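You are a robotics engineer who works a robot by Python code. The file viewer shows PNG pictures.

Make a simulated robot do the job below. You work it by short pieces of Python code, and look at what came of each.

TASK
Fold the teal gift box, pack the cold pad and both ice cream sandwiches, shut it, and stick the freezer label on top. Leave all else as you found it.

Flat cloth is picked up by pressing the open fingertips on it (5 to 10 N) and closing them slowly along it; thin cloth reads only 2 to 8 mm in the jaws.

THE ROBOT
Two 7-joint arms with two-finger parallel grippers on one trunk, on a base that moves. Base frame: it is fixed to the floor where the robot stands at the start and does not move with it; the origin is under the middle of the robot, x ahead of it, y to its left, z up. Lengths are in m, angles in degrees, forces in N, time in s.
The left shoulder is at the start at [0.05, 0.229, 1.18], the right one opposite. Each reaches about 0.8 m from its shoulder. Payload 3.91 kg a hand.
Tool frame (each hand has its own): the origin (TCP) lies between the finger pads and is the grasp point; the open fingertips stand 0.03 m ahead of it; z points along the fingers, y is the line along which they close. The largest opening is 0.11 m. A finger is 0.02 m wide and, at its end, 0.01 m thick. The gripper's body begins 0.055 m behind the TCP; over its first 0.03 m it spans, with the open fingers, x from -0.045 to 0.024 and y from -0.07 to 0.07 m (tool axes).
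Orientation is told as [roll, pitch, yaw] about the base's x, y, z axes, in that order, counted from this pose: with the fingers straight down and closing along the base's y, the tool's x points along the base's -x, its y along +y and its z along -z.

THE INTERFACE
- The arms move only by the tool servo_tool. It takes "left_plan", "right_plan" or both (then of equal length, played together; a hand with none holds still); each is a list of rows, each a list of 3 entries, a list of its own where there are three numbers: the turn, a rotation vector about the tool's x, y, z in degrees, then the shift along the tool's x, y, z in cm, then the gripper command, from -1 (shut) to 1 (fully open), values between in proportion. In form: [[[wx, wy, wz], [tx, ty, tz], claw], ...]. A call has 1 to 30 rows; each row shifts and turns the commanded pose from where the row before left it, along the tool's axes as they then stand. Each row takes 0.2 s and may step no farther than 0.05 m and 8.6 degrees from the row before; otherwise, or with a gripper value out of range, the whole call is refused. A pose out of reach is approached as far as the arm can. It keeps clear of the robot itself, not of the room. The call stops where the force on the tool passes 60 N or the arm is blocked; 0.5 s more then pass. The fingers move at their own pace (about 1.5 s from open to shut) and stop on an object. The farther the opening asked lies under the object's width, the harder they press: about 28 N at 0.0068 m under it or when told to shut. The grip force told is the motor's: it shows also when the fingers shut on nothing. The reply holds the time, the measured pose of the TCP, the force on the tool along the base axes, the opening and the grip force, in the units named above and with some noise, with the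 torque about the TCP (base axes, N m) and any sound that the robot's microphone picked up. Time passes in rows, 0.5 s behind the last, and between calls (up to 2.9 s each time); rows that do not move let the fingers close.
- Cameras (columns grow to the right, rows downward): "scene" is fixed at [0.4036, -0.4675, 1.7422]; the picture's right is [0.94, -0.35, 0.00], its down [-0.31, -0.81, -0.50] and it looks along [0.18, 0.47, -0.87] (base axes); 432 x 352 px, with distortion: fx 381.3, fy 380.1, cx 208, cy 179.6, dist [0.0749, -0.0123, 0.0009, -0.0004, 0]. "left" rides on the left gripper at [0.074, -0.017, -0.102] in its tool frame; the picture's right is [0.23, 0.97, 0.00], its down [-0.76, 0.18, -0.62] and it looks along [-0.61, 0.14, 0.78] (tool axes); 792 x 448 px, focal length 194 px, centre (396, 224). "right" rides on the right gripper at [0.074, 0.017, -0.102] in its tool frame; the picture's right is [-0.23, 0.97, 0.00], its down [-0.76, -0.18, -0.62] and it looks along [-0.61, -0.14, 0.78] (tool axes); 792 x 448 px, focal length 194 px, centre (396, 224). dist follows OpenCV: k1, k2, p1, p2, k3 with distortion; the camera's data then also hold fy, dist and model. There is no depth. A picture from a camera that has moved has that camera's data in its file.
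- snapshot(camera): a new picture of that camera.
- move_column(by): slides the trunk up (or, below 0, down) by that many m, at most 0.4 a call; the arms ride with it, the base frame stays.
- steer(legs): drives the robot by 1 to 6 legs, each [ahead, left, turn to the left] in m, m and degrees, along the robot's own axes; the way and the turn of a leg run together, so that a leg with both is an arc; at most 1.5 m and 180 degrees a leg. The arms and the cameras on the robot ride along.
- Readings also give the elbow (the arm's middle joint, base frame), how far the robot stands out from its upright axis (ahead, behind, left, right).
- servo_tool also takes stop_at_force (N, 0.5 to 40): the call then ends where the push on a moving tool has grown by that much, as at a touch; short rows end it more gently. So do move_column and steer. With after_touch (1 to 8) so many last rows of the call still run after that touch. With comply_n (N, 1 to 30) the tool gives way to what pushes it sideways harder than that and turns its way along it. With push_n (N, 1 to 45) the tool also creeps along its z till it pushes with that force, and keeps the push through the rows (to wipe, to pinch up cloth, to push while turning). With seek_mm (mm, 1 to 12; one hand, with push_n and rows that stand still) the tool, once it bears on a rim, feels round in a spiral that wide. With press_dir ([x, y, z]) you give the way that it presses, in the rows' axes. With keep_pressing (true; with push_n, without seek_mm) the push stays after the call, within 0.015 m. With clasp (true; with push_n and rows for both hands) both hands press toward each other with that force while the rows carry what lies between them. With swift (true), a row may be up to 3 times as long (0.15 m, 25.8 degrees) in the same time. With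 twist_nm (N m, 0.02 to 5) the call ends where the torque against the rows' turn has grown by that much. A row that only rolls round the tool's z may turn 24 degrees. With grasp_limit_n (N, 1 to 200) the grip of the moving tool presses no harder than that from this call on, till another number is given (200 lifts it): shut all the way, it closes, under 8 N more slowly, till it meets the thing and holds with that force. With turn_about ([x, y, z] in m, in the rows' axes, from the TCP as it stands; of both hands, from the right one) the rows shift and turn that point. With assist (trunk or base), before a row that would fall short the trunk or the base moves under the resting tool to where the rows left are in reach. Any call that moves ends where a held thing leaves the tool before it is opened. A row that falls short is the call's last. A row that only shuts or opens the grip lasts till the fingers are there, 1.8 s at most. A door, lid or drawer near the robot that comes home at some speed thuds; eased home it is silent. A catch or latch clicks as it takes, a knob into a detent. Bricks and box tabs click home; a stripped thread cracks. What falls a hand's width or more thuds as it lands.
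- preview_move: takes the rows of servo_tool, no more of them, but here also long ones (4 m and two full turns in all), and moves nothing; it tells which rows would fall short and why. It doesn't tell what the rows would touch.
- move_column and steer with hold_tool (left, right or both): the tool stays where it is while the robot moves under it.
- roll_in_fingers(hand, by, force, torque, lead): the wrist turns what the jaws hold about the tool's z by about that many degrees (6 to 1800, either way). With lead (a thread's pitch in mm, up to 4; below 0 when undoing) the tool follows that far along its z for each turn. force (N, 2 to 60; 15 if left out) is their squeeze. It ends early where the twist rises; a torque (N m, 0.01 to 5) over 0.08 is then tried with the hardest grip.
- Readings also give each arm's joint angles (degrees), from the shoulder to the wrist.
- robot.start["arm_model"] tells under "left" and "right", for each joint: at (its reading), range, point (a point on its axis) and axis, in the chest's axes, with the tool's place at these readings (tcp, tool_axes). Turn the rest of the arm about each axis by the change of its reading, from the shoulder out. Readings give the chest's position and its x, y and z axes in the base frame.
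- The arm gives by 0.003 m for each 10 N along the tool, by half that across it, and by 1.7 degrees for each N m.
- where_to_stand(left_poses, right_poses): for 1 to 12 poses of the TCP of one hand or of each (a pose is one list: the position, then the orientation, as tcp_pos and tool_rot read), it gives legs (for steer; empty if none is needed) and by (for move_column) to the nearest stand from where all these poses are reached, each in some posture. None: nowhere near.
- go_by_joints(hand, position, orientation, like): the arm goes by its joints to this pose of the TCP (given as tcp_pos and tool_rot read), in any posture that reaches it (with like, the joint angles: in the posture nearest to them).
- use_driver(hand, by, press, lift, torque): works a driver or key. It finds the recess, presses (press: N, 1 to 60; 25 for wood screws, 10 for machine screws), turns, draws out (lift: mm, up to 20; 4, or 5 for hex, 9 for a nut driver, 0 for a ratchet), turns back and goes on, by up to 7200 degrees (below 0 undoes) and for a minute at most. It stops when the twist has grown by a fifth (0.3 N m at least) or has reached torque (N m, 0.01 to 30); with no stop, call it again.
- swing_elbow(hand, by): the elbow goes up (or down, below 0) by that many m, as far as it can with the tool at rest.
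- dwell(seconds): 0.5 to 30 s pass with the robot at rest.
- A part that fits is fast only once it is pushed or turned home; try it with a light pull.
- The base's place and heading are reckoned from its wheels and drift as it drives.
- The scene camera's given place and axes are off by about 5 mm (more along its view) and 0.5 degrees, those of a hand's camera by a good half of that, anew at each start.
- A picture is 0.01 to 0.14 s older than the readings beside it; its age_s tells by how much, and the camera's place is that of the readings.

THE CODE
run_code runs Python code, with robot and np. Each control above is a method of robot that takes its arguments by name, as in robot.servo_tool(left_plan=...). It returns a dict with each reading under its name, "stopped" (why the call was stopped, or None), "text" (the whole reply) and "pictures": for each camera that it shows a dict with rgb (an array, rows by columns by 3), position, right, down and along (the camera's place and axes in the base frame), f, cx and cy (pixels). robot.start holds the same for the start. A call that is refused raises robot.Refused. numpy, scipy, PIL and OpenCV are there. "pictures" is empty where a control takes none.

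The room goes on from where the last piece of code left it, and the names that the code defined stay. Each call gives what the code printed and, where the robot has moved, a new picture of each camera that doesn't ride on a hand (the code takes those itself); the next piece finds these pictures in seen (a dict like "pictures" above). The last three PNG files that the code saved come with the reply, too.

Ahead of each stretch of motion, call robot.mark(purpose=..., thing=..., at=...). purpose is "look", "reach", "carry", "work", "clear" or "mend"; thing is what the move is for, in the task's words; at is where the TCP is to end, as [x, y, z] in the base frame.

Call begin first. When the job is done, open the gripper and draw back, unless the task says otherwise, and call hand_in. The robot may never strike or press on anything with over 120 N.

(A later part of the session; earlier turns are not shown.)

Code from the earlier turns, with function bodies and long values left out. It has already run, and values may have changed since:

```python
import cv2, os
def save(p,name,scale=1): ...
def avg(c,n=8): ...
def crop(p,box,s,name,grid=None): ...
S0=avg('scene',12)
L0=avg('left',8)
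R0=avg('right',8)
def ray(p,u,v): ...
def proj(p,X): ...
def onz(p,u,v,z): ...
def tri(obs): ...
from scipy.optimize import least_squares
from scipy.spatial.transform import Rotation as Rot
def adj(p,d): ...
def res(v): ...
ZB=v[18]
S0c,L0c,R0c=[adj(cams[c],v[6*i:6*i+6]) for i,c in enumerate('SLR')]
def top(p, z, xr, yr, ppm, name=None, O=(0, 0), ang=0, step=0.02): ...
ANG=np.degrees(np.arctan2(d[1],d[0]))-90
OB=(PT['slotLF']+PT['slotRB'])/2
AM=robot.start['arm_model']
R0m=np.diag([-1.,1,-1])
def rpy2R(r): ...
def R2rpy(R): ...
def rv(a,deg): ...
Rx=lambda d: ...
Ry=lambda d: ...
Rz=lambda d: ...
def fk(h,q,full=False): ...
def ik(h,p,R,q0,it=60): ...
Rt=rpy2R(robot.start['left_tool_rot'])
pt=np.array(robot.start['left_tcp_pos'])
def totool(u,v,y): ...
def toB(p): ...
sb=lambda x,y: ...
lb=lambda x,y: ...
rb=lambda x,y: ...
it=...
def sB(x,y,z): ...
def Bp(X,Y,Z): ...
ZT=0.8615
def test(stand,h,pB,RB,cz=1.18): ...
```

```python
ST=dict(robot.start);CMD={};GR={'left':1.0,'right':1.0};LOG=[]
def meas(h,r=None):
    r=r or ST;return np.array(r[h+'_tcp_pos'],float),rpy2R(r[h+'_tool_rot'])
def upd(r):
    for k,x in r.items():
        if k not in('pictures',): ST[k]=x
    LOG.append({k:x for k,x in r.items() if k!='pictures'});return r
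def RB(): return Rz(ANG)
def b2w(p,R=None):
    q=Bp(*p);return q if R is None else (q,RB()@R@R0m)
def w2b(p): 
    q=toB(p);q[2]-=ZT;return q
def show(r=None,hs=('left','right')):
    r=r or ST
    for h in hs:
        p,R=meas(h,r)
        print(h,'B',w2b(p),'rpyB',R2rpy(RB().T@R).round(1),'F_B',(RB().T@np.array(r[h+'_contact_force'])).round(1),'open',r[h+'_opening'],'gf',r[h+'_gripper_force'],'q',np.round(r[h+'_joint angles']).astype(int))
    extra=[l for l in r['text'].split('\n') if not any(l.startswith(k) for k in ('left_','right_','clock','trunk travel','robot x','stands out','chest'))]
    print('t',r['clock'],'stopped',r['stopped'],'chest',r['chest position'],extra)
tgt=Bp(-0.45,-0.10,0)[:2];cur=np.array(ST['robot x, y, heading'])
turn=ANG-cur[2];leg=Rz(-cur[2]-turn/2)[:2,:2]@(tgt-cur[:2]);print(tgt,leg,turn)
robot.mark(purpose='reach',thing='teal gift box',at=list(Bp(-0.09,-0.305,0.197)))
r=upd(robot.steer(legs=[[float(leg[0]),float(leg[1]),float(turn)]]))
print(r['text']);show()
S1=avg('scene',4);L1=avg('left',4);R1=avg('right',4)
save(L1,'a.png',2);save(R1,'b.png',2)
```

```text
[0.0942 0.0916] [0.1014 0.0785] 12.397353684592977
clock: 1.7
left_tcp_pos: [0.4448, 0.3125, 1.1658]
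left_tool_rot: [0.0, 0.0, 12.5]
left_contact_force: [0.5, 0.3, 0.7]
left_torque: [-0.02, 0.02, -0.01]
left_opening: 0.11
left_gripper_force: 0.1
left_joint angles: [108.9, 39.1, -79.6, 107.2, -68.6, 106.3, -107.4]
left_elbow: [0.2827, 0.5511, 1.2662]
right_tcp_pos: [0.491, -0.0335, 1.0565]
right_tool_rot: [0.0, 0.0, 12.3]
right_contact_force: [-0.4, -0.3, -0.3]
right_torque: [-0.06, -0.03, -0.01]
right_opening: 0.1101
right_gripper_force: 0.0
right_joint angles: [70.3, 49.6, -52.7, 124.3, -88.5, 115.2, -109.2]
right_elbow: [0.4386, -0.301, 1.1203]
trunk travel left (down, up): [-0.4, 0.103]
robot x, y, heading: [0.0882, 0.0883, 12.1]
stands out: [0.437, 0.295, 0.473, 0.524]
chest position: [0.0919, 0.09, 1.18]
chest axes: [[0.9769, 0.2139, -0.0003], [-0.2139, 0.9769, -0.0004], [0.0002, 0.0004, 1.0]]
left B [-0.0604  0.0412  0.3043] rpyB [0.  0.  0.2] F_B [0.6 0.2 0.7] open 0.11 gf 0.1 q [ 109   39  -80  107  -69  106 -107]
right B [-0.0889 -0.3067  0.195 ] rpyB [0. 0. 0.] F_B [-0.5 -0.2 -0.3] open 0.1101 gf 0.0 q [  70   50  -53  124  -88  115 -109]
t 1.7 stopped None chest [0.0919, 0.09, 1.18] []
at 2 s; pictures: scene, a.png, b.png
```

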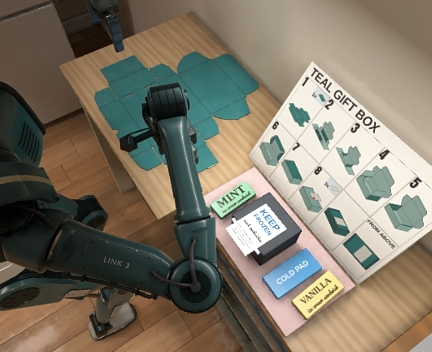

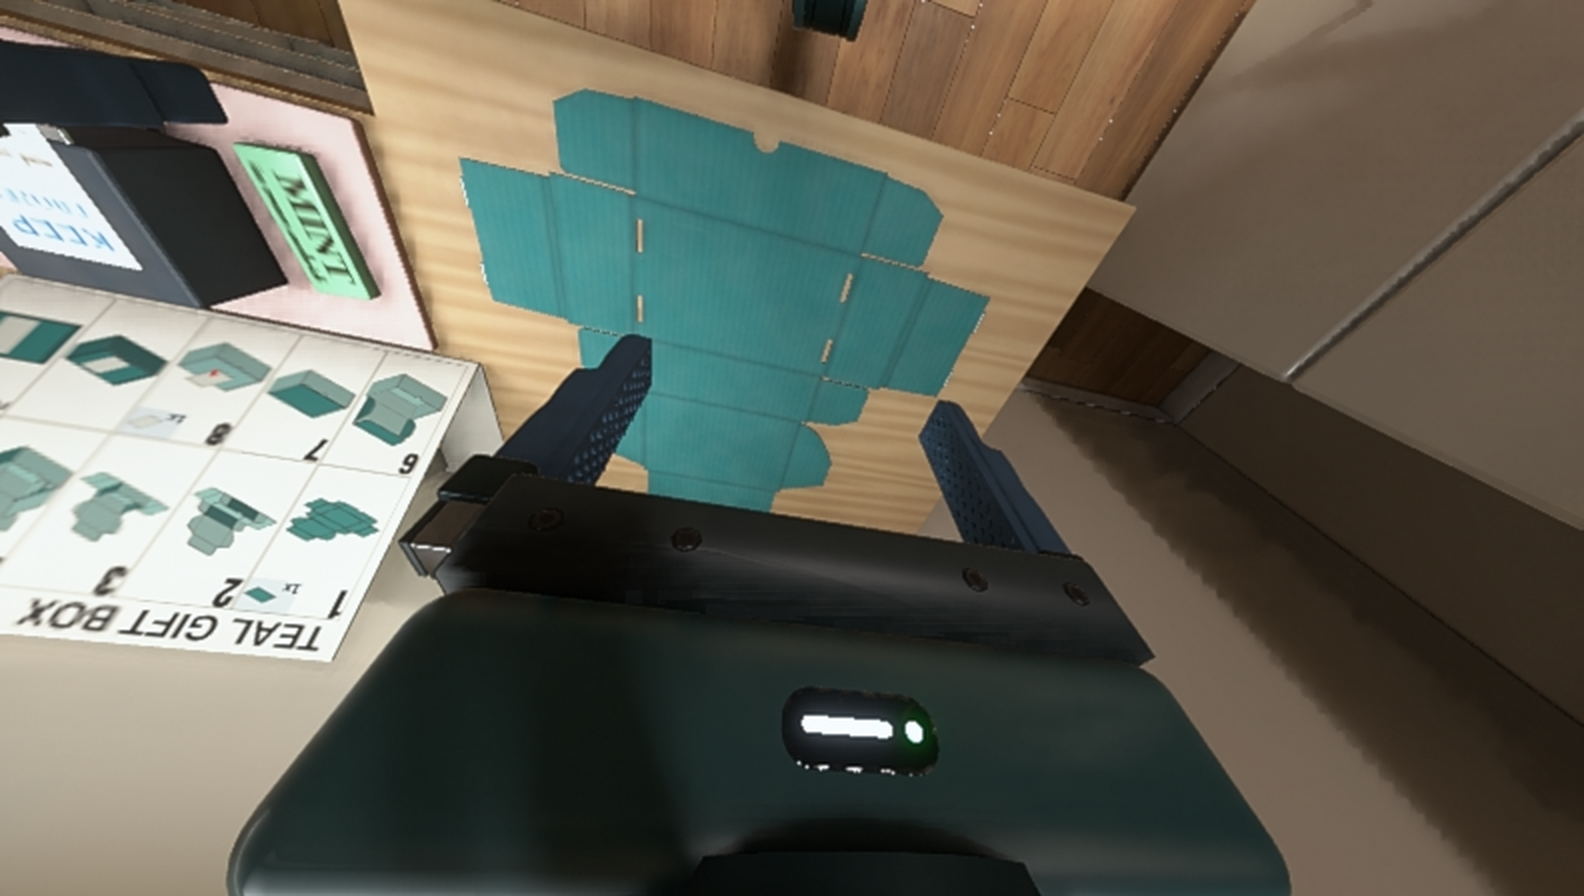

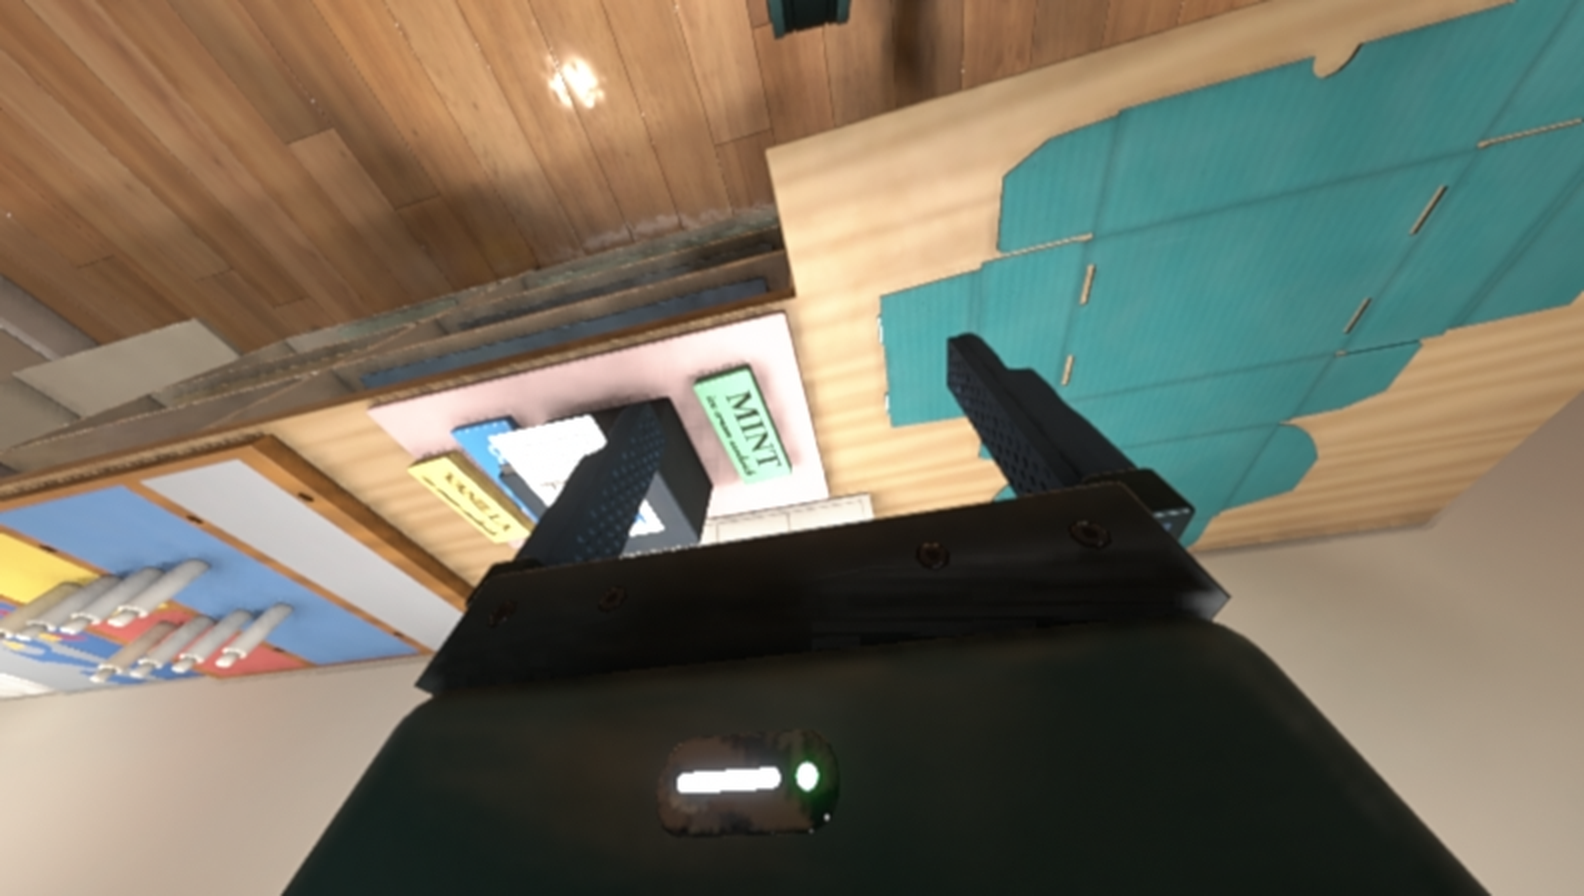

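```python
from scipy.interpolate import PchipInterpolator
from scipy.spatial.transform import Slerp
def g_of(w): return float(np.clip(w/0.055-1,-1,1))
def rows_from(start,seq):
    p,R=start;rows=[]
    for q,Q,g in seq:
        rows.append([[float(x) for x in np.degrees(Rot.from_matrix(R.T@Q).as_rotvec())],[float(x) for x in 100*R.T@(q-p)],float(g)]);p,R=q,Q
    return rows
def path(start,g0,wps,n=None,v=0.035,w=7.5,ease=True):
    # wps: (p,R,g) in the base frame; smooth path through them
    ps=[start[0]]+[a[0] for a in wps];Rs=[start[1]]+[a[1] for a in wps];gs=[g0]+[a[2] for a in wps]
    s=[0]
    for i in range(len(wps)):
        s.append(s[-1]+max(np.linalg.norm(ps[i+1]-ps[i])/v,np.degrees(Rot.from_matrix(Rs[i].T@Rs[i+1]).magnitude())/w,abs(gs[i+1]-gs[i])/0.4,1e-3))
    s=np.array(s);PI=PchipInterpolator(s,np.array(ps));SL=Slerp(s,Rot.from_matrix(Rs))
    n0=n or int(np.ceil(s[-1]*(1.0)+(2 if ease else 0)));n0=max(n0,1)
    while True:
        wt=np.ones(n0)
        if ease and n0>=4: wt[[0,-1]]=0.35;wt[[1,-2]]=0.75
        t=np.minimum(np.cumsum(wt)/wt.sum()*s[-1],s[-1])
        seq=[(PI(x),SL(x).as_matrix(),float(np.interp(x,s,gs))) for x in t]
        rr=rows_from(start,seq)
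        if max(np.linalg.norm(a[0]) for a in rr)<8.5 and max(np.linalg.norm(a[1]) for a in rr)<4.9: return seq
        assert n is None,'too few rows'
        n0+=1
def run(seqs,prev=False,quiet=False,**kw):
    args={h+'_plan':rows_from(CMD[h],s) for h,s in seqs.items()}
    if prev:
        r=robot.preview_move(**args);print(r['text']);return r
    r=upd(robot.servo_tool(**args,**kw))
    for h,s in seqs.items():
        GR[h]=s[-1][2]
        if r['stopped'] or 'push_n' in kw or 'comply_n' in kw: CMD[h]=meas(h)
        else: CMD[h]=(s[-1][0].copy(),s[-1][1].copy())
        if not quiet: print(h,'aim-meas mm',(1000*RB().T@(s[-1][0]-meas(h)[0])).round(1))
    if not quiet: show(r,tuple(seqs))
    return r
def go(prev=False,n=None,v=0.035,w=7.5,ease=True,kw={},**hw):
    sq={h:path(CMD[h],GR[h],x,n,v,w,ease) for h,x in hw.items()}
    N=max(len(s) for s in sq.values())
    sq={h:path(CMD[h],GR[h],x,N,v,w,ease) for h,x in hw.items()}
    return run(sq,prev,**kw)
def W(pB,Rb,g,pt=(0,0,0.03)):
    # pose that puts the tool point pt at pB (box frame)
    p,R=b2w(pB,Rb);return (p-R@np.array(pt,float),R,g)
def tip(h,pt=(0,0,0.03)):
    p,R=meas(h);return w2b(p+R@np.array(pt,float))
for h in('left','right'):CMD[h]=meas(h)
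RH=Ry(-12);RF=Ry(-2)@Rz(-90);PE=(0,-0.055,0.03)
wl=[W((0.003,0.12,0.03),RH,1)]
wr=[W((-0.139,-0.08,0.025),RF,1,PE)]
go(prev=True,left=wl,right=wr)
```

```text
every row is in reach
at 2 s; pictures: scene
```

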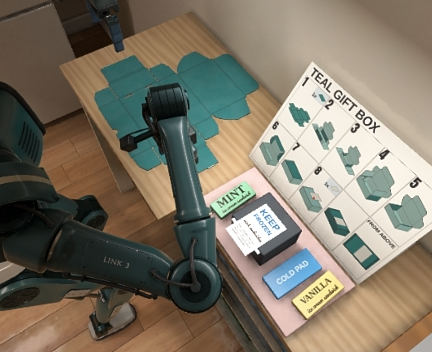

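```python
robot.mark(purpose='reach',thing='teal gift box: base and front wall',at=list(wr[0][0]))
r=go(left=wl,right=wr)
def avg(c,n=4):
    ps=[robot.snapshot(camera=c)['pictures'][c] for i in range(n)]
    q=dict(ps[-1]);q['rgb']=np.mean([p['rgb'].astype(float) for p in ps],0).round().astype(np.uint8)
    for k in('position','right','down','along'):q[k]=np.mean([p[k] for p in ps],0)
    q['cam']=c;return q
L2=avg('left');R2=avg('right')
save(L2,'a.png',2);save(R2,'b.png',2)
print([robot.snapshot(camera='right')['pictures']['right']['position'] for i in range(3)])
```

```text
left aim-meas mm [ 1.7  0.7 -1.1]
right aim-meas mm [ 0.1 -0.5 -0.7]
left B [-0.005   0.1193  0.0604] rpyB [ -0.2 -11.7   0. ] F_B [0.  0.6 0.2] open 0.11 gf 0.0 q [  86   54  -98  114 -108   75 -117]
right B [-0.0851 -0.0795  0.0576] rpyB [  2.1   0.  -90. ] F_B [ 0.3  0.3 -0.5] open 0.1101 gf 0.0 q [  71   12  -83  104 -110   97    0]
t 5.7 stopped None chest [0.0915, 0.0895, 1.1787] ["left joints allow a turn about the tool's z of: [50.0, -310.0]", "right joints allow a turn about the tool's z of: [180.0, -170.0]"]
[array([0.4446, 0.264 , 1.0214]), array([0.4446, 0.264 , 1.0214]), array([0.4446, 0.264 , 1.0214])]
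at 6 s; pictures: scene, a.png, b.png
```

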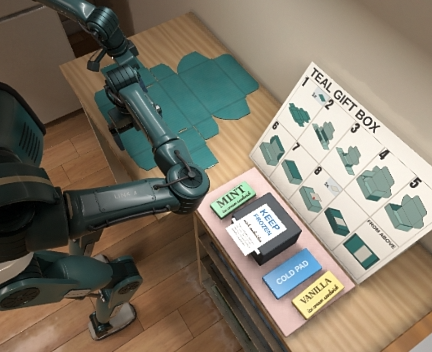

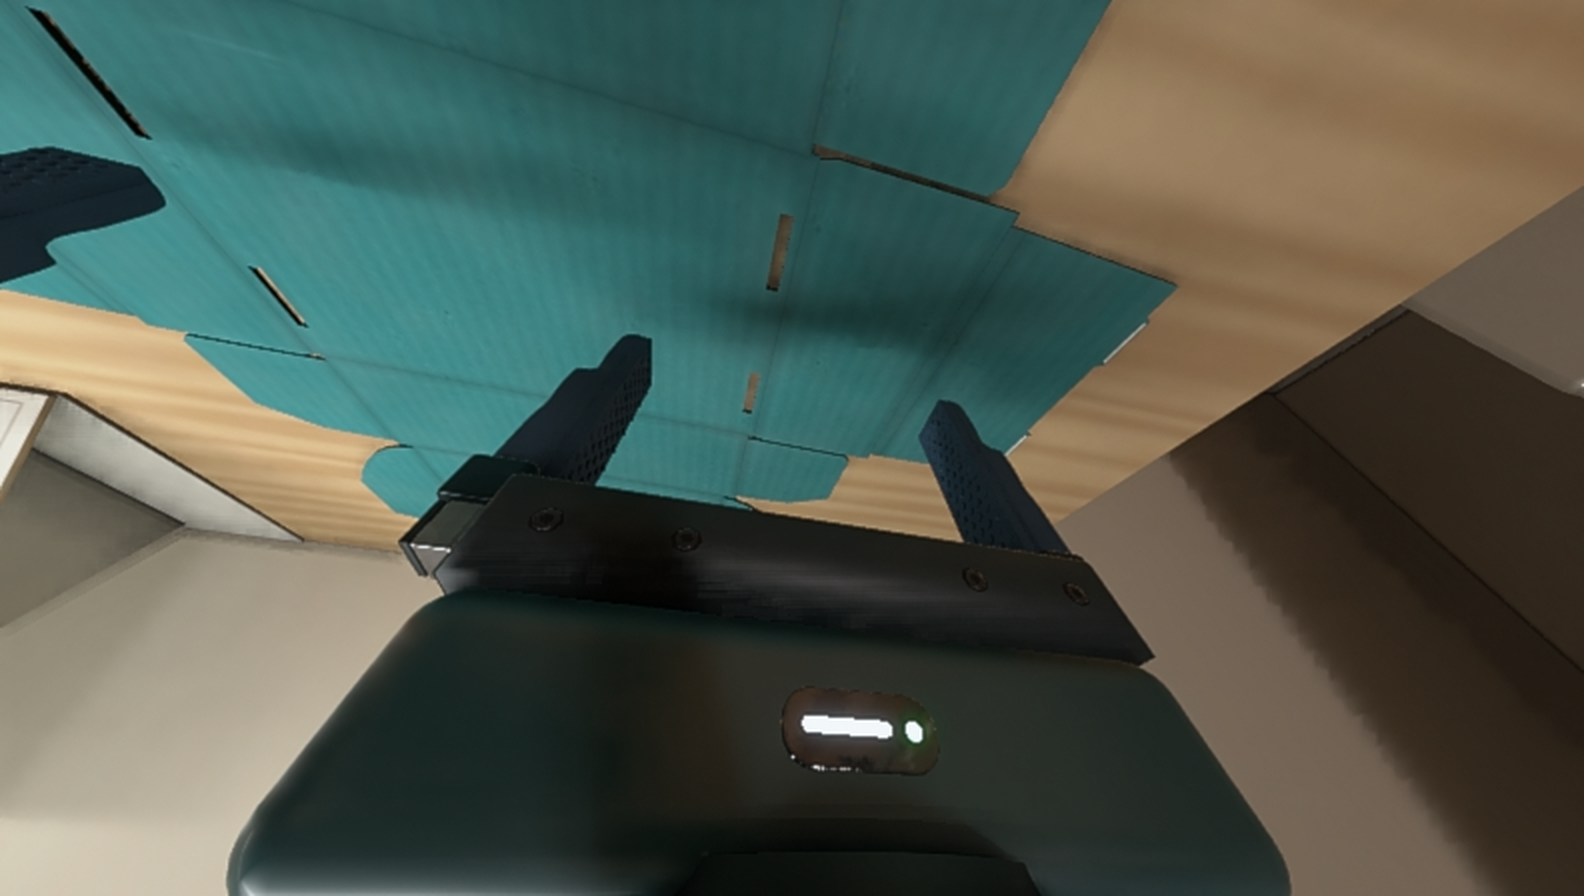

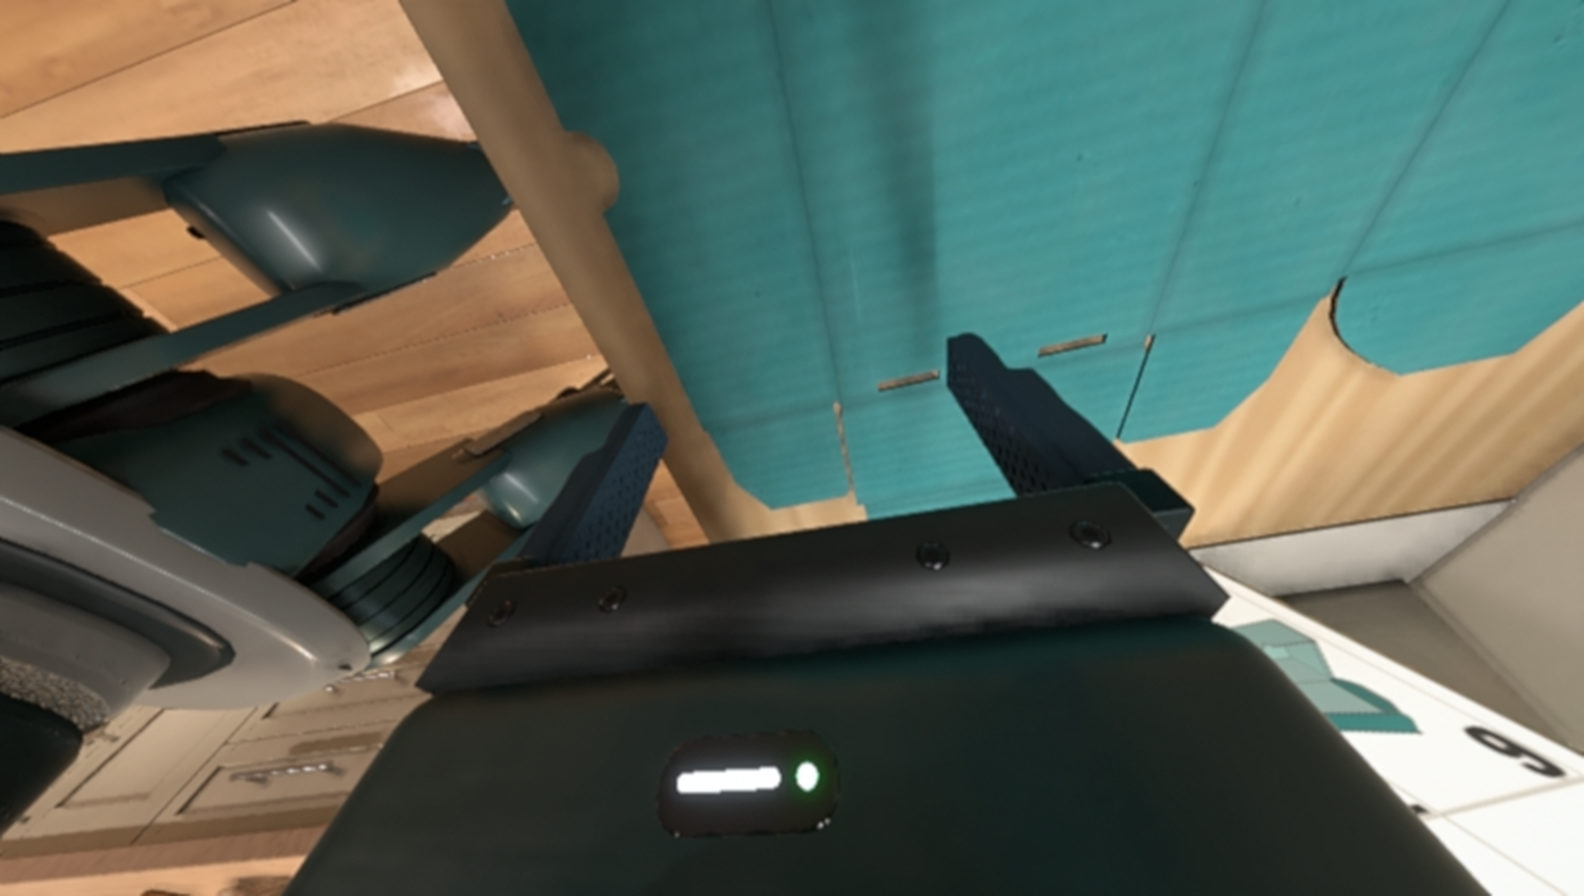

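```python
def rect(p,z,cx,cy,half,ppm,O,ang):
    n=int(half*ppm);xs=cx-np.arange(-n,n+1)/ppm;ys=cy-np.arange(-n,n+1)/ppm
    Y,X=np.meshgrid(ys,xs);c,s=np.cos(np.radians(ang)),np.sin(np.radians(ang))
    Wd=np.stack([O[0]+c*X-s*Y,O[1]+s*X+c*Y,np.full_like(X,z)],-1).reshape(-1,3)
    uv=(proj(p,Wd)-.5).reshape(*X.shape,2).astype(np.float32)
    im=cv2.remap(p['rgb'],uv[...,0],uv[...,1],cv2.INTER_CUBIC).astype(np.float32)
    return im
def teal(im): 
    return ((im[...,1]+im[...,2])/2-im[...,0])/(im.sum(-1)/3+10)
feats=[]
for sy in(1,-1):
    for f in [(-0.0345,0.101),(0.0345,0.101),(-0.116,0.1665),(0.116,0.1665),(-0.061,0.2485),(0.061,0.2485),(-0.069,0.168),(0.069,0.168),(0.137,0.108),(0.236,0.156),(0.26,0.096)]:
        feats.append((f[0],sy*f[1]))
feats.append((-0.128,0))
views={'L0':L0,'R0':R0,'L1':L1,'R1':R1,'L2':L2,'R2':R2,'S0':S0}
est={'L0':L0c,'R0':R0c,'S0':S0c,'L1':L1,'R1':R1,'L2':L2,'R2':R2}
def matchall(est,frames,zb,srch=0.012):
    obs=[];ppm=4000
    for i,f in enumerate(feats):
        hf=0.02
        pat={k:rect(est[k],zb,*f,hf+srch,ppm,*frames[k]) for k in est}
        n=int(srch*ppm);good=[k for k in est if (pat[k].sum(-1)[n:-n,n:-n]<110).mean()<0.03 and teal(pat[k])[n:-n,n:-n].max()>0.2]
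        if len(good)<2: continue
        ref=[k for k in('L1','R1','L0','S0','R0') if k in good][0]
        T=cv2.GaussianBlur(teal(pat[ref]),(0,0),3)[n:-n,n:-n]
        for k in good:
            m=cv2.matchTemplate(cv2.GaussianBlur(teal(pat[k]),(0,0),3),T,cv2.TM_CCOEFF_NORMED);_,mx,_,loc=cv2.minMaxLoc(m)
            if mx<0.8: continue
            X=f[0]-(loc[1]-n)/ppm;Y=f[1]-(loc[0]-n)/ppm;O,a=frames[k]
            obs.append((i,k,proj(est[k],np.r_[O+Rz(a)[:2,:2]@[X,Y],zb])[0],mx))
    return obs
frames={k:(OB,ANG) for k in views}
obs=matchall(est,frames,ZB)
print({k:sum(o[1]==k for o in obs) for k in views})
def mount(p,d):
    q=dict(p);C=np.stack([p['right'],p['down'],p['along']],1);C2=C@Rot.from_rotvec(d[3:6]).as_matrix()
    q['position']=np.array(p['position'])+C@d[:3];q['right'],q['down'],q['along']=C2.T;return q
crop(R2,(295,185,355,245),12,'a.png',10);crop(R2,(455,150,515,210),12,'b.png',10)
```

```text
{'L0': 17, 'R0': 9, 'L1': 21, 'R1': 14, 'L2': 10, 'R2': 8, 'S0': 20}
at 6 s; pictures: a.png, b.png
```

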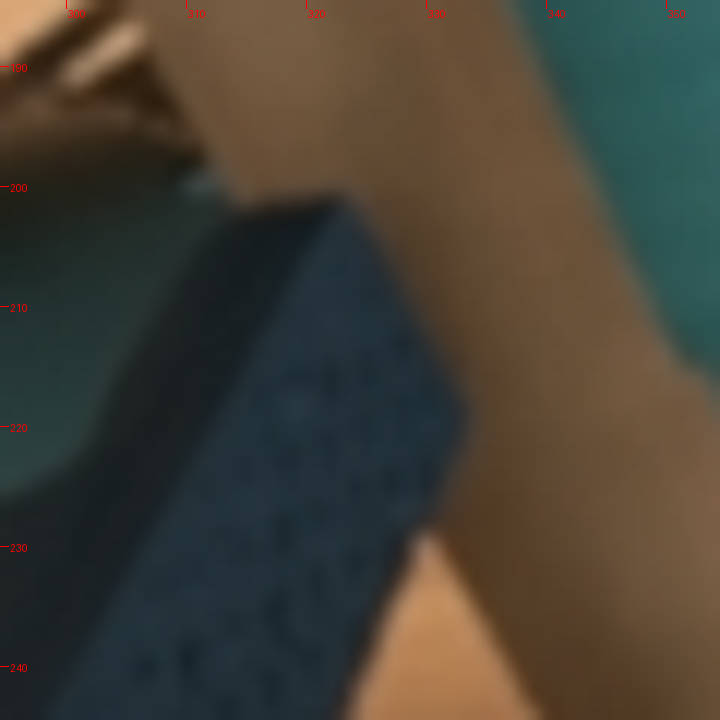

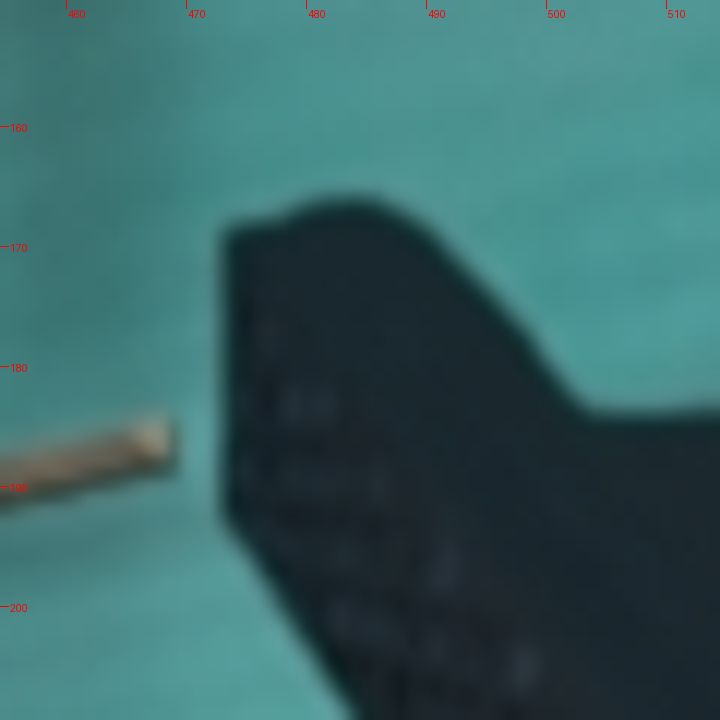

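```python
fing={'L':[((1,1),(469.3,200)),((-1,1),(459.2,218.2)),((1,-1),(325.7,169.2)),((-1,-1),(325.7,192.2))],
      'R':[((1,-1),(323.8,201)),((-1,-1),(334.3,220)),((1,1),(473.3,168.7)),((-1,1),(473.3,192.7))]}
tp={'L':meas('left'),'R':meas('right')};vw={'L':L2,'R':R2}
hv=['L0','R0','L1','R1','L2','R2']
def unpack(v):
    return dict(mL=v[0:6],mR=v[6:12],dS=v[12:18],z=v[18],f0=v[19:22],f1=v[22:25],a=v[25],tz=v[26],dv=v[27:63].reshape(6,6),F=v[63:].reshape(-1,2))
def camk(k,u):
    if k=='S0': return adj(S0,u['dS'])
    return adj(mount(views[k],u['m'+k[0]]),u['dv'][hv.index(k)])
def res(v):
    u=unpack(v);cs={k:camk(k,u) for k in views};r=[]
    for i,k,uv,mx in obs:
        f=u['f0'] if k[1]=='0' else u['f1']
        X=np.r_[f[:2]+Rz(f[2])[:2,:2]@u['F'][i],u['z']]
        r+=list((proj(cs[k],X)[0]-uv)/(0.7 if k[1]=='2' else 0.35))
    for c in 'LR':
        cc=mount(vw[c],u['m'+c])
        for (sx,sy),uv in fing[c]:
            r+=list((proj(cc,tp[c][0]+tp[c][1]@[sx*u['a'],sy*0.055,u['tz']])[0]-uv)/0.5)
        r+=list(u['m'+c][:3]/0.002)+list(u['m'+c][3:]/np.radians(.25))
    r+=list(u['dS'][:3]/0.005)+list(u['dS'][3:]/np.radians(.4))+[(u['a']-0.0095)/0.001,(u['tz']-0.03)/0.001]
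    r+=list((u['dv']/([0.0006]*3+[np.radians(.1)]*3)).ravel())+list(((u['F']-feats)/0.002).ravel())
    return r
v0=np.r_[np.zeros(18),ZB,OB,ANG,OB,ANG,0.0095,0.03,np.zeros(36),np.ravel(feats)]
for itn in range(2):
    sol=least_squares(res,v0,loss='soft_l1',x_scale='jac');v0=sol.x;u=unpack(v0)
    est={k:camk(k,u) for k in views};frames={k:((u['f0'] if k[1]=='0' else u['f1'])[:2],(u['f0'] if k[1]=='0' else u['f1'])[2]) for k in views}
    if itn==0: obs=matchall(est,frames,u['z'],0.005)
print(sol.cost,len(sol.fun))
for k in u: print(k,u[k]*([1e3,1e3,1e3,57.3,57.3,57.3] if k in('mL','mR','dS','dv') else 1)) if k!='F' else None
top(est['L2'],u['z'],(-0.16,0.16),(-0.12,0.28),3600,'a.png',*frames['L2'],step=0.01)
top(est['R2'],u['z'],(-0.18,0.16),(-0.22,0.12),3600,'b.png',*frames['R2'],step=0.01)
top(est['L1'],u['z'],(-0.18,0.3),(-0.28,0.28),2600,'c.png',*frames['L1'],step=0.02)
```

```text
28.797308411099976 320
mL [-3.3644 -2.089  -0.6441 -0.0055  0.1344 -0.0371]
mR [-1.4543 -1.8448  4.6857  0.0946 -0.1815  0.0389]
dS [ 0.0807 -1.2714  1.3328  0.2236  0.3297 -0.0204]
z 0.8619900829261848
f0 [ 0.5134  0.279  12.3538]
f1 [ 0.5127  0.2819 12.3852]
a 0.009361141371663039
tz 0.029176457055195264
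dv [[-0.0519  0.0864 -0.0291  0.0189  0.0047  0.0031]
 [ 0.0507 -0.0682 -0.0373 -0.019  -0.0285 -0.0099]
 [ 0.1743 -0.1459  0.1353 -0.0151 -0.0485  0.0008]
 [-0.5345  0.2442 -0.05   -0.0015  0.0729  0.0197]
 [ 0.0478 -0.9075 -0.0698 -0.0189  0.0252 -0.0032]
 [ 0.1935  0.5775  0.035   0.0226 -0.0096  0.0317]]
at 6 s; pictures: a.png, b.png, c.png
```

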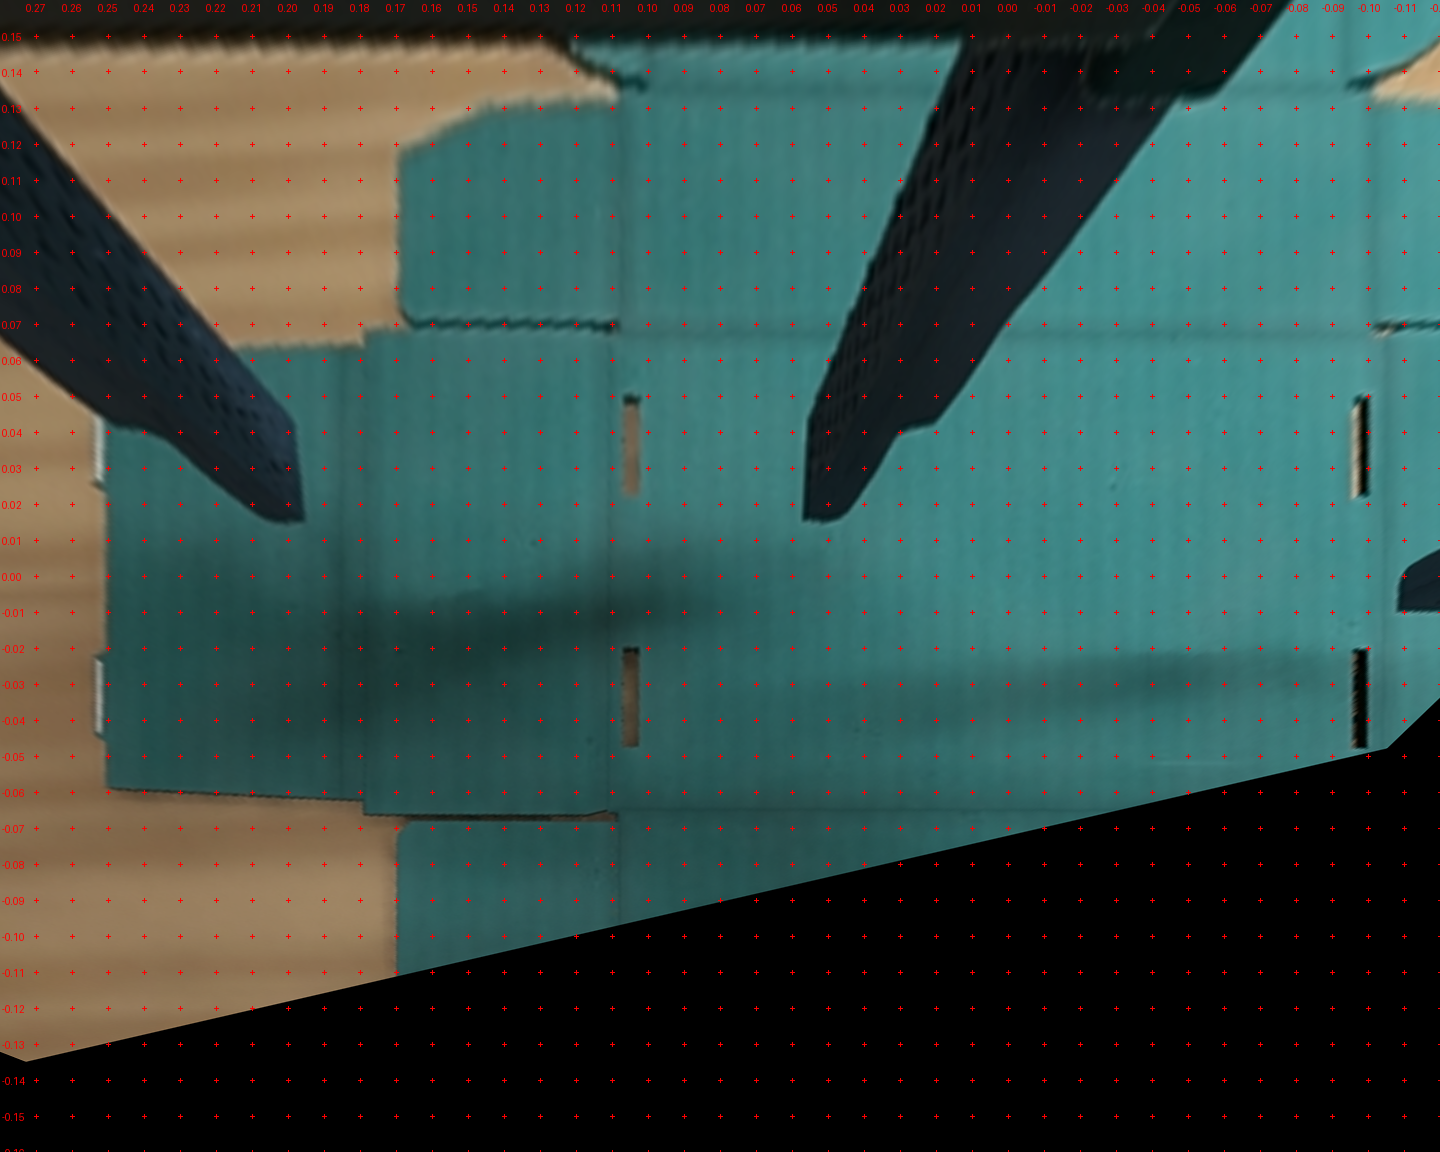

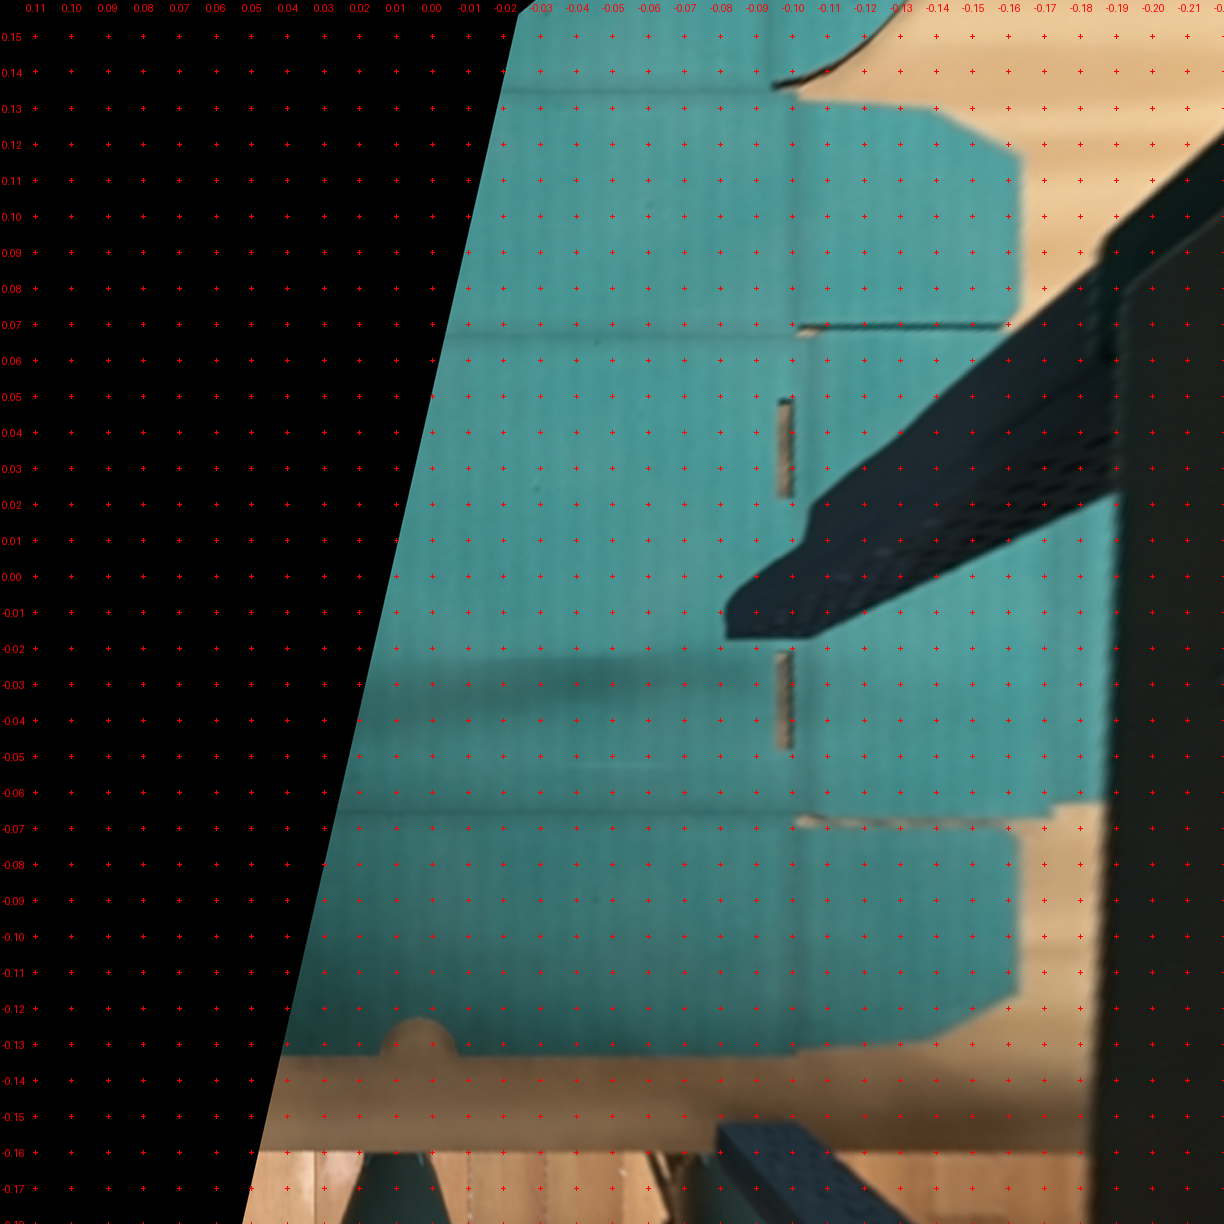

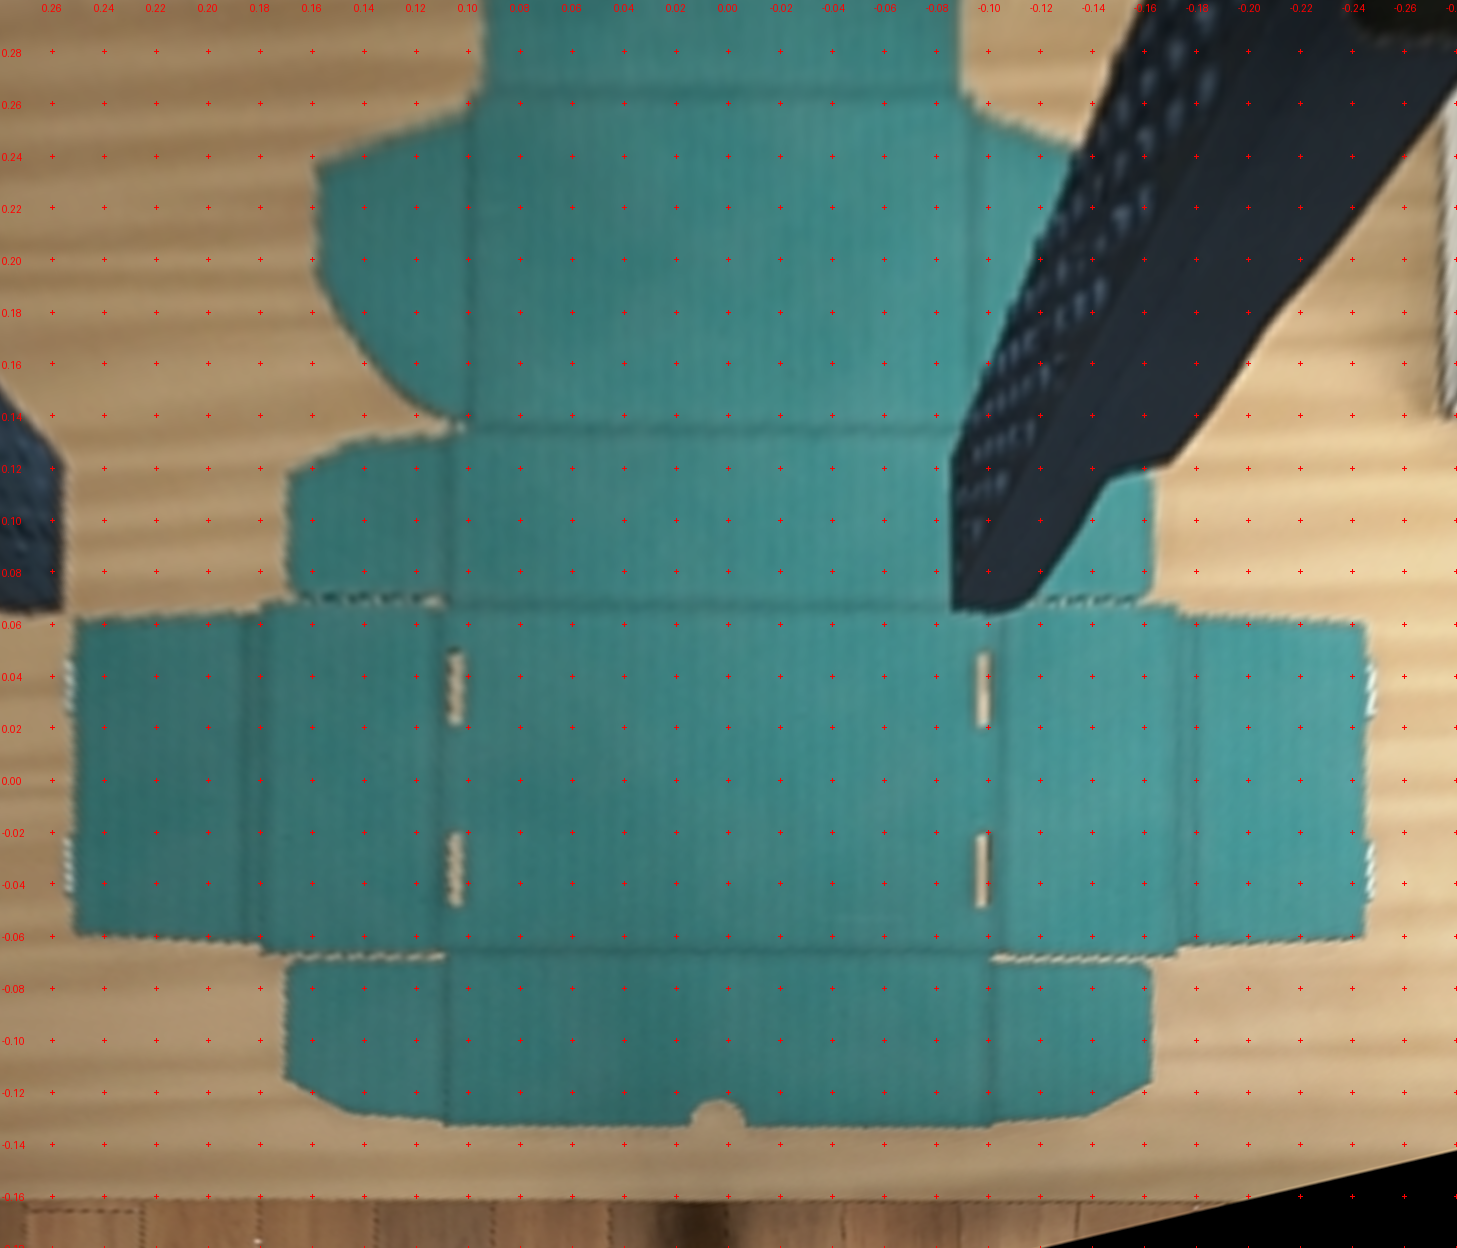

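```python
U=u;MNT={'left':u['mL'].copy(),'right':u['mR'].copy()}
OB=u['f1'][:2]+Rz(u['f1'][2])[:2,:2]@[0.0008,0.0034];ANG=12.27;ZT=0.8603
dSc=u['dS'].copy();dSc[:2]+=u['f1'][:2]-u['f0'][:2]
def cam(c,n=2):
    p=avg(c,n);return adj(p,dSc) if c=='scene' else mount(p,MNT[c])
def hold(h,F,n=6,d=(0,0,-1)):
    R=CMD[h][1]
    return run({h:[(CMD[h][0],R,GR[h])]*n},push_n=F,press_dir=[float(x) for x in R.T@np.array(d,float)],keep_pressing=True)
robot.mark(purpose='reach',thing='teal gift box: hold the base down',at=list(W((0.003,0.118,0.003),RH,1)[0]))
go(left=[W((0.003,0.118,0.008),RH,1)],right=[W((-0.1375,-0.08,0.005),RF,1,PE)],n=3)
robot.mark(purpose='work',thing='teal gift box: hold the base down',at=list(W((0.003,0.118,0.003),RH,1)[0]))
r=hold('left',16);print(r['text'])
print('left tip edges',tip('left',(0.0095,0.06,0.03)),tip('left',(0.0095,-0.06,0.03)))
robot.mark(purpose='reach',thing='teal gift box: front wall edge',at=list(W((-0.1375,-0.08,0.0),RF,1,PE)[0]))
r=go(right=[W((-0.1375,-0.08,-0.003),RF,1,PE)],n=6,ease=False,kw=dict(stop_at_force=2))
print(r['text']);print(tip('right',PE))
```

```text
left aim-meas mm [-0.   1.2 -0.9]
right aim-meas mm [ 0.9 -0.7  0.3]
left B [-0.0032  0.1168  0.0382] rpyB [  0.2 -12.   -0.1] F_B [-0.1 -0.7  0.6] open 0.11 gf 0.0 q [  83   53  -99  113 -111   73 -116]
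right B [-0.0845 -0.0793  0.0366] rpyB [  2.1   0.  -90. ] F_B [-1.1  0.3  0.7] open 0.1101 gf 0.0 q [  69   13  -85  103 -112   95   -1]
t 6.8 stopped None chest [0.0915, 0.0894, 1.1788] ["left joints allow a turn about the tool's z of: [60.0, -320.0]", "right joints allow a turn about the tool's z of: [180.0, -170.0]"]
left aim-meas mm [0.9 1.1 3.5]
left B [-0.0041  0.1169  0.0338] rpyB [  0.1 -12.2  -0.1] F_B [-2.6  2.4 15.7] open 0.1095 gf 0.0 q [  82   53 -100  112 -112   72 -116]
t 8.1 stopped None chest [0.0906, 0.0891, 1.1776] ["left joints allow a turn about the tool's z of: [60.0, -330.0]"]
clock: 8.1
left_tcp_pos: [0.4839, 0.3987, 0.8941]
left_tool_rot: [0.1, -12.2, 12.2]
left_contact_force: [-3.1, 1.8, 15.7]
left_mean force: [-2.07, 1.79, 12.31]
left_still pressing with: 16
left_torque: [-0.12, 0.12, -0.05]
left_opening: 0.1095
left_gripper_force: 0.0
left_joint angles: [82.4, 52.9, -99.5, 112.3, -111.5, 71.8, -116.2]
left_elbow: [0.2389, 0.5961, 1.1485]
right_tcp_pos: [0.4473, 0.1897, 0.8973]
right_tool_rot: [2.1, 0.0, -77.7]
right_contact_force: [0.8, 0.1, -0.5]
right_mean force: [-0.27, -0.21, -0.21]
right_torque: [0.02, 0.01, 0.0]
right_opening: 0.1101
right_gripper_force: 0.1
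right_joint angles: [68.9, 12.6, -85.0, 103.2, -112.1, 94.7, -1.3]
right_elbow: [0.4803, -0.1091, 1.0666]
left joints allow a turn about the tool's z of: [60.0, -330.0]
trunk travel left (down, up): [-0.4, 0.103]
robot x, y, heading: [0.0886, 0.0886, 12.2]
stands out: [0.48, 0.295, 0.528, 0.327]
chest position: [0.0906, 0.0891, 1.1776]
chest axes: [[0.9768, 0.2141, 0.0014], [-0.2141, 0.9768, 0.0002], [-0.0013, -0.0005, 1.0]]
left tip edges [-0.007   0.1769  0.0026] [-0.0071  0.0569  0.0024]
right aim-meas mm [ 2.5 -0.6 -4.1]
right B [-0.0861 -0.0794  0.033 ] rpyB [  2.1   0.  -90.1] F_B [ 0.1 -0.1  0.6] open 0.1101 gf 0.1 q [  68   13  -86  103 -113   94   -1]
t 9.9 stopped stopped in row 6 (right hand): the force on the tool changed by as much as was asked; the commanded pose now lies on the row's line, as far along as the tool got chest [0.0907, 0.0891, 1.1775] ["right joints allow a turn about the tool's z of: [180.0, -170.0]", "stopped in row 6 (right hand): the force on the tool changed by as much as was asked; the commanded pose now lies on the row's line, as far along as the tool got"]
clock: 9.9
left_tcp_pos: [0.4839, 0.3987, 0.8941]
left_tool_rot: [0.1, -12.2, 12.2]
left_contact_force: [-3.1, 2.7, 14.9]
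left_still pressing with: 16
left_torque: [-0.11, 0.1, -0.03]
left_opening: 0.1095
left_gripper_force: 0.1
left_joint angles: [82.4, 52.9, -99.5, 112.3, -111.5, 71.8, -116.2]
left_elbow: [0.2389, 0.5961, 1.1485]
right_tcp_pos: [0.4455, 0.1895, 0.8933]
right_tool_rot: [2.1, 0.0, -77.8]
right_contact_force: [0.1, -0.1, 0.6]
right_torque: [0.02, 0.0, 0.0]
right_opening: 0.1101
right_gripper_force: 0.1
right_joint angles: [68.4, 12.7, -85.5, 103.0, -112.7, 94.1, -1.4]
right_elbow: [0.4794, -0.1109, 1.0678]
right joints allow a turn about the tool's z of: [180.0, -170.0]
trunk travel left (down, up): [-0.398, 0.105]
robot x, y, heading: [0.0886, 0.0886, 12.2]
stands out: [0.48, 0.295, 0.528, 0.327]
chest position: [0.0907, 0.0891, 1.1775]
chest axes: [[0.9768, 0.2141, 0.0014], [-0.2141, 0.9768, 0.0003], [-0.0013, -0.0005, 1.0]]
stopped in row 6 (right hand): the force on the tool changed by as much as was asked; the commanded pose now lies on the row's line, as far along as the tool got
[-0.1399 -0.0793  0.001 ]
at 10 s; pictures: scene
```

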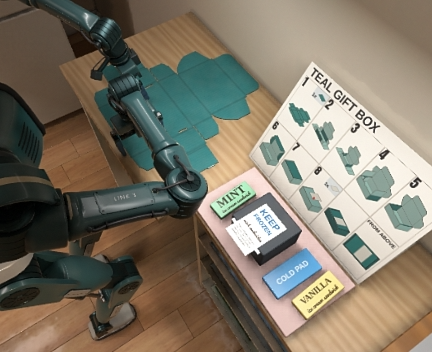

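```python
ZT=0.861
def pdir(h,dB): return [float(x) for x in CMD[h][1].T@RB()@(np.array(dB,float)/np.linalg.norm(dB))]
def still(h,n): return [(CMD[h][0],CMD[h][1],GR[h])]*n
def FB(h,key='_contact_force'): return (RB().T@np.array(ST[h+key])).round(2)
robot.mark(purpose='work',thing='teal gift box: fold the front wall up',at=list(W((-0.134,-0.08,0.0003),RF,1,PE)[0]))
r=run({'right':still('right',5)},push_n=4,press_dir=pdir('right',(1,0,0)))
print(tip('right',PE),FB('right','_mean force'),FB('left'),tip('left'))
R3=cam('right');crop(R3,(250,60,560,280),4.5,'a.png',20)
```

```text
right aim-meas mm [-6.1  0.1  1.2]
right B [-0.08   -0.0795  0.0311] rpyB [  1.9   0.  -89.9] F_B [-2.9 -0.8  1.3] open 0.1101 gf 0.1 q [  69   12  -85  102 -112   94   -3]
t 11.3 stopped None chest [0.0903, 0.0889, 1.1776] ["right joints allow a turn about the tool's z of: [190.0, -170.0]"]
[-0.1339 -0.0796 -0.0007] [-0.99 -0.3   0.58] [-1.33  2.85 15.5 ] [0.0024 0.1167 0.0038]
at 11 s; pictures: scene, a.png
```

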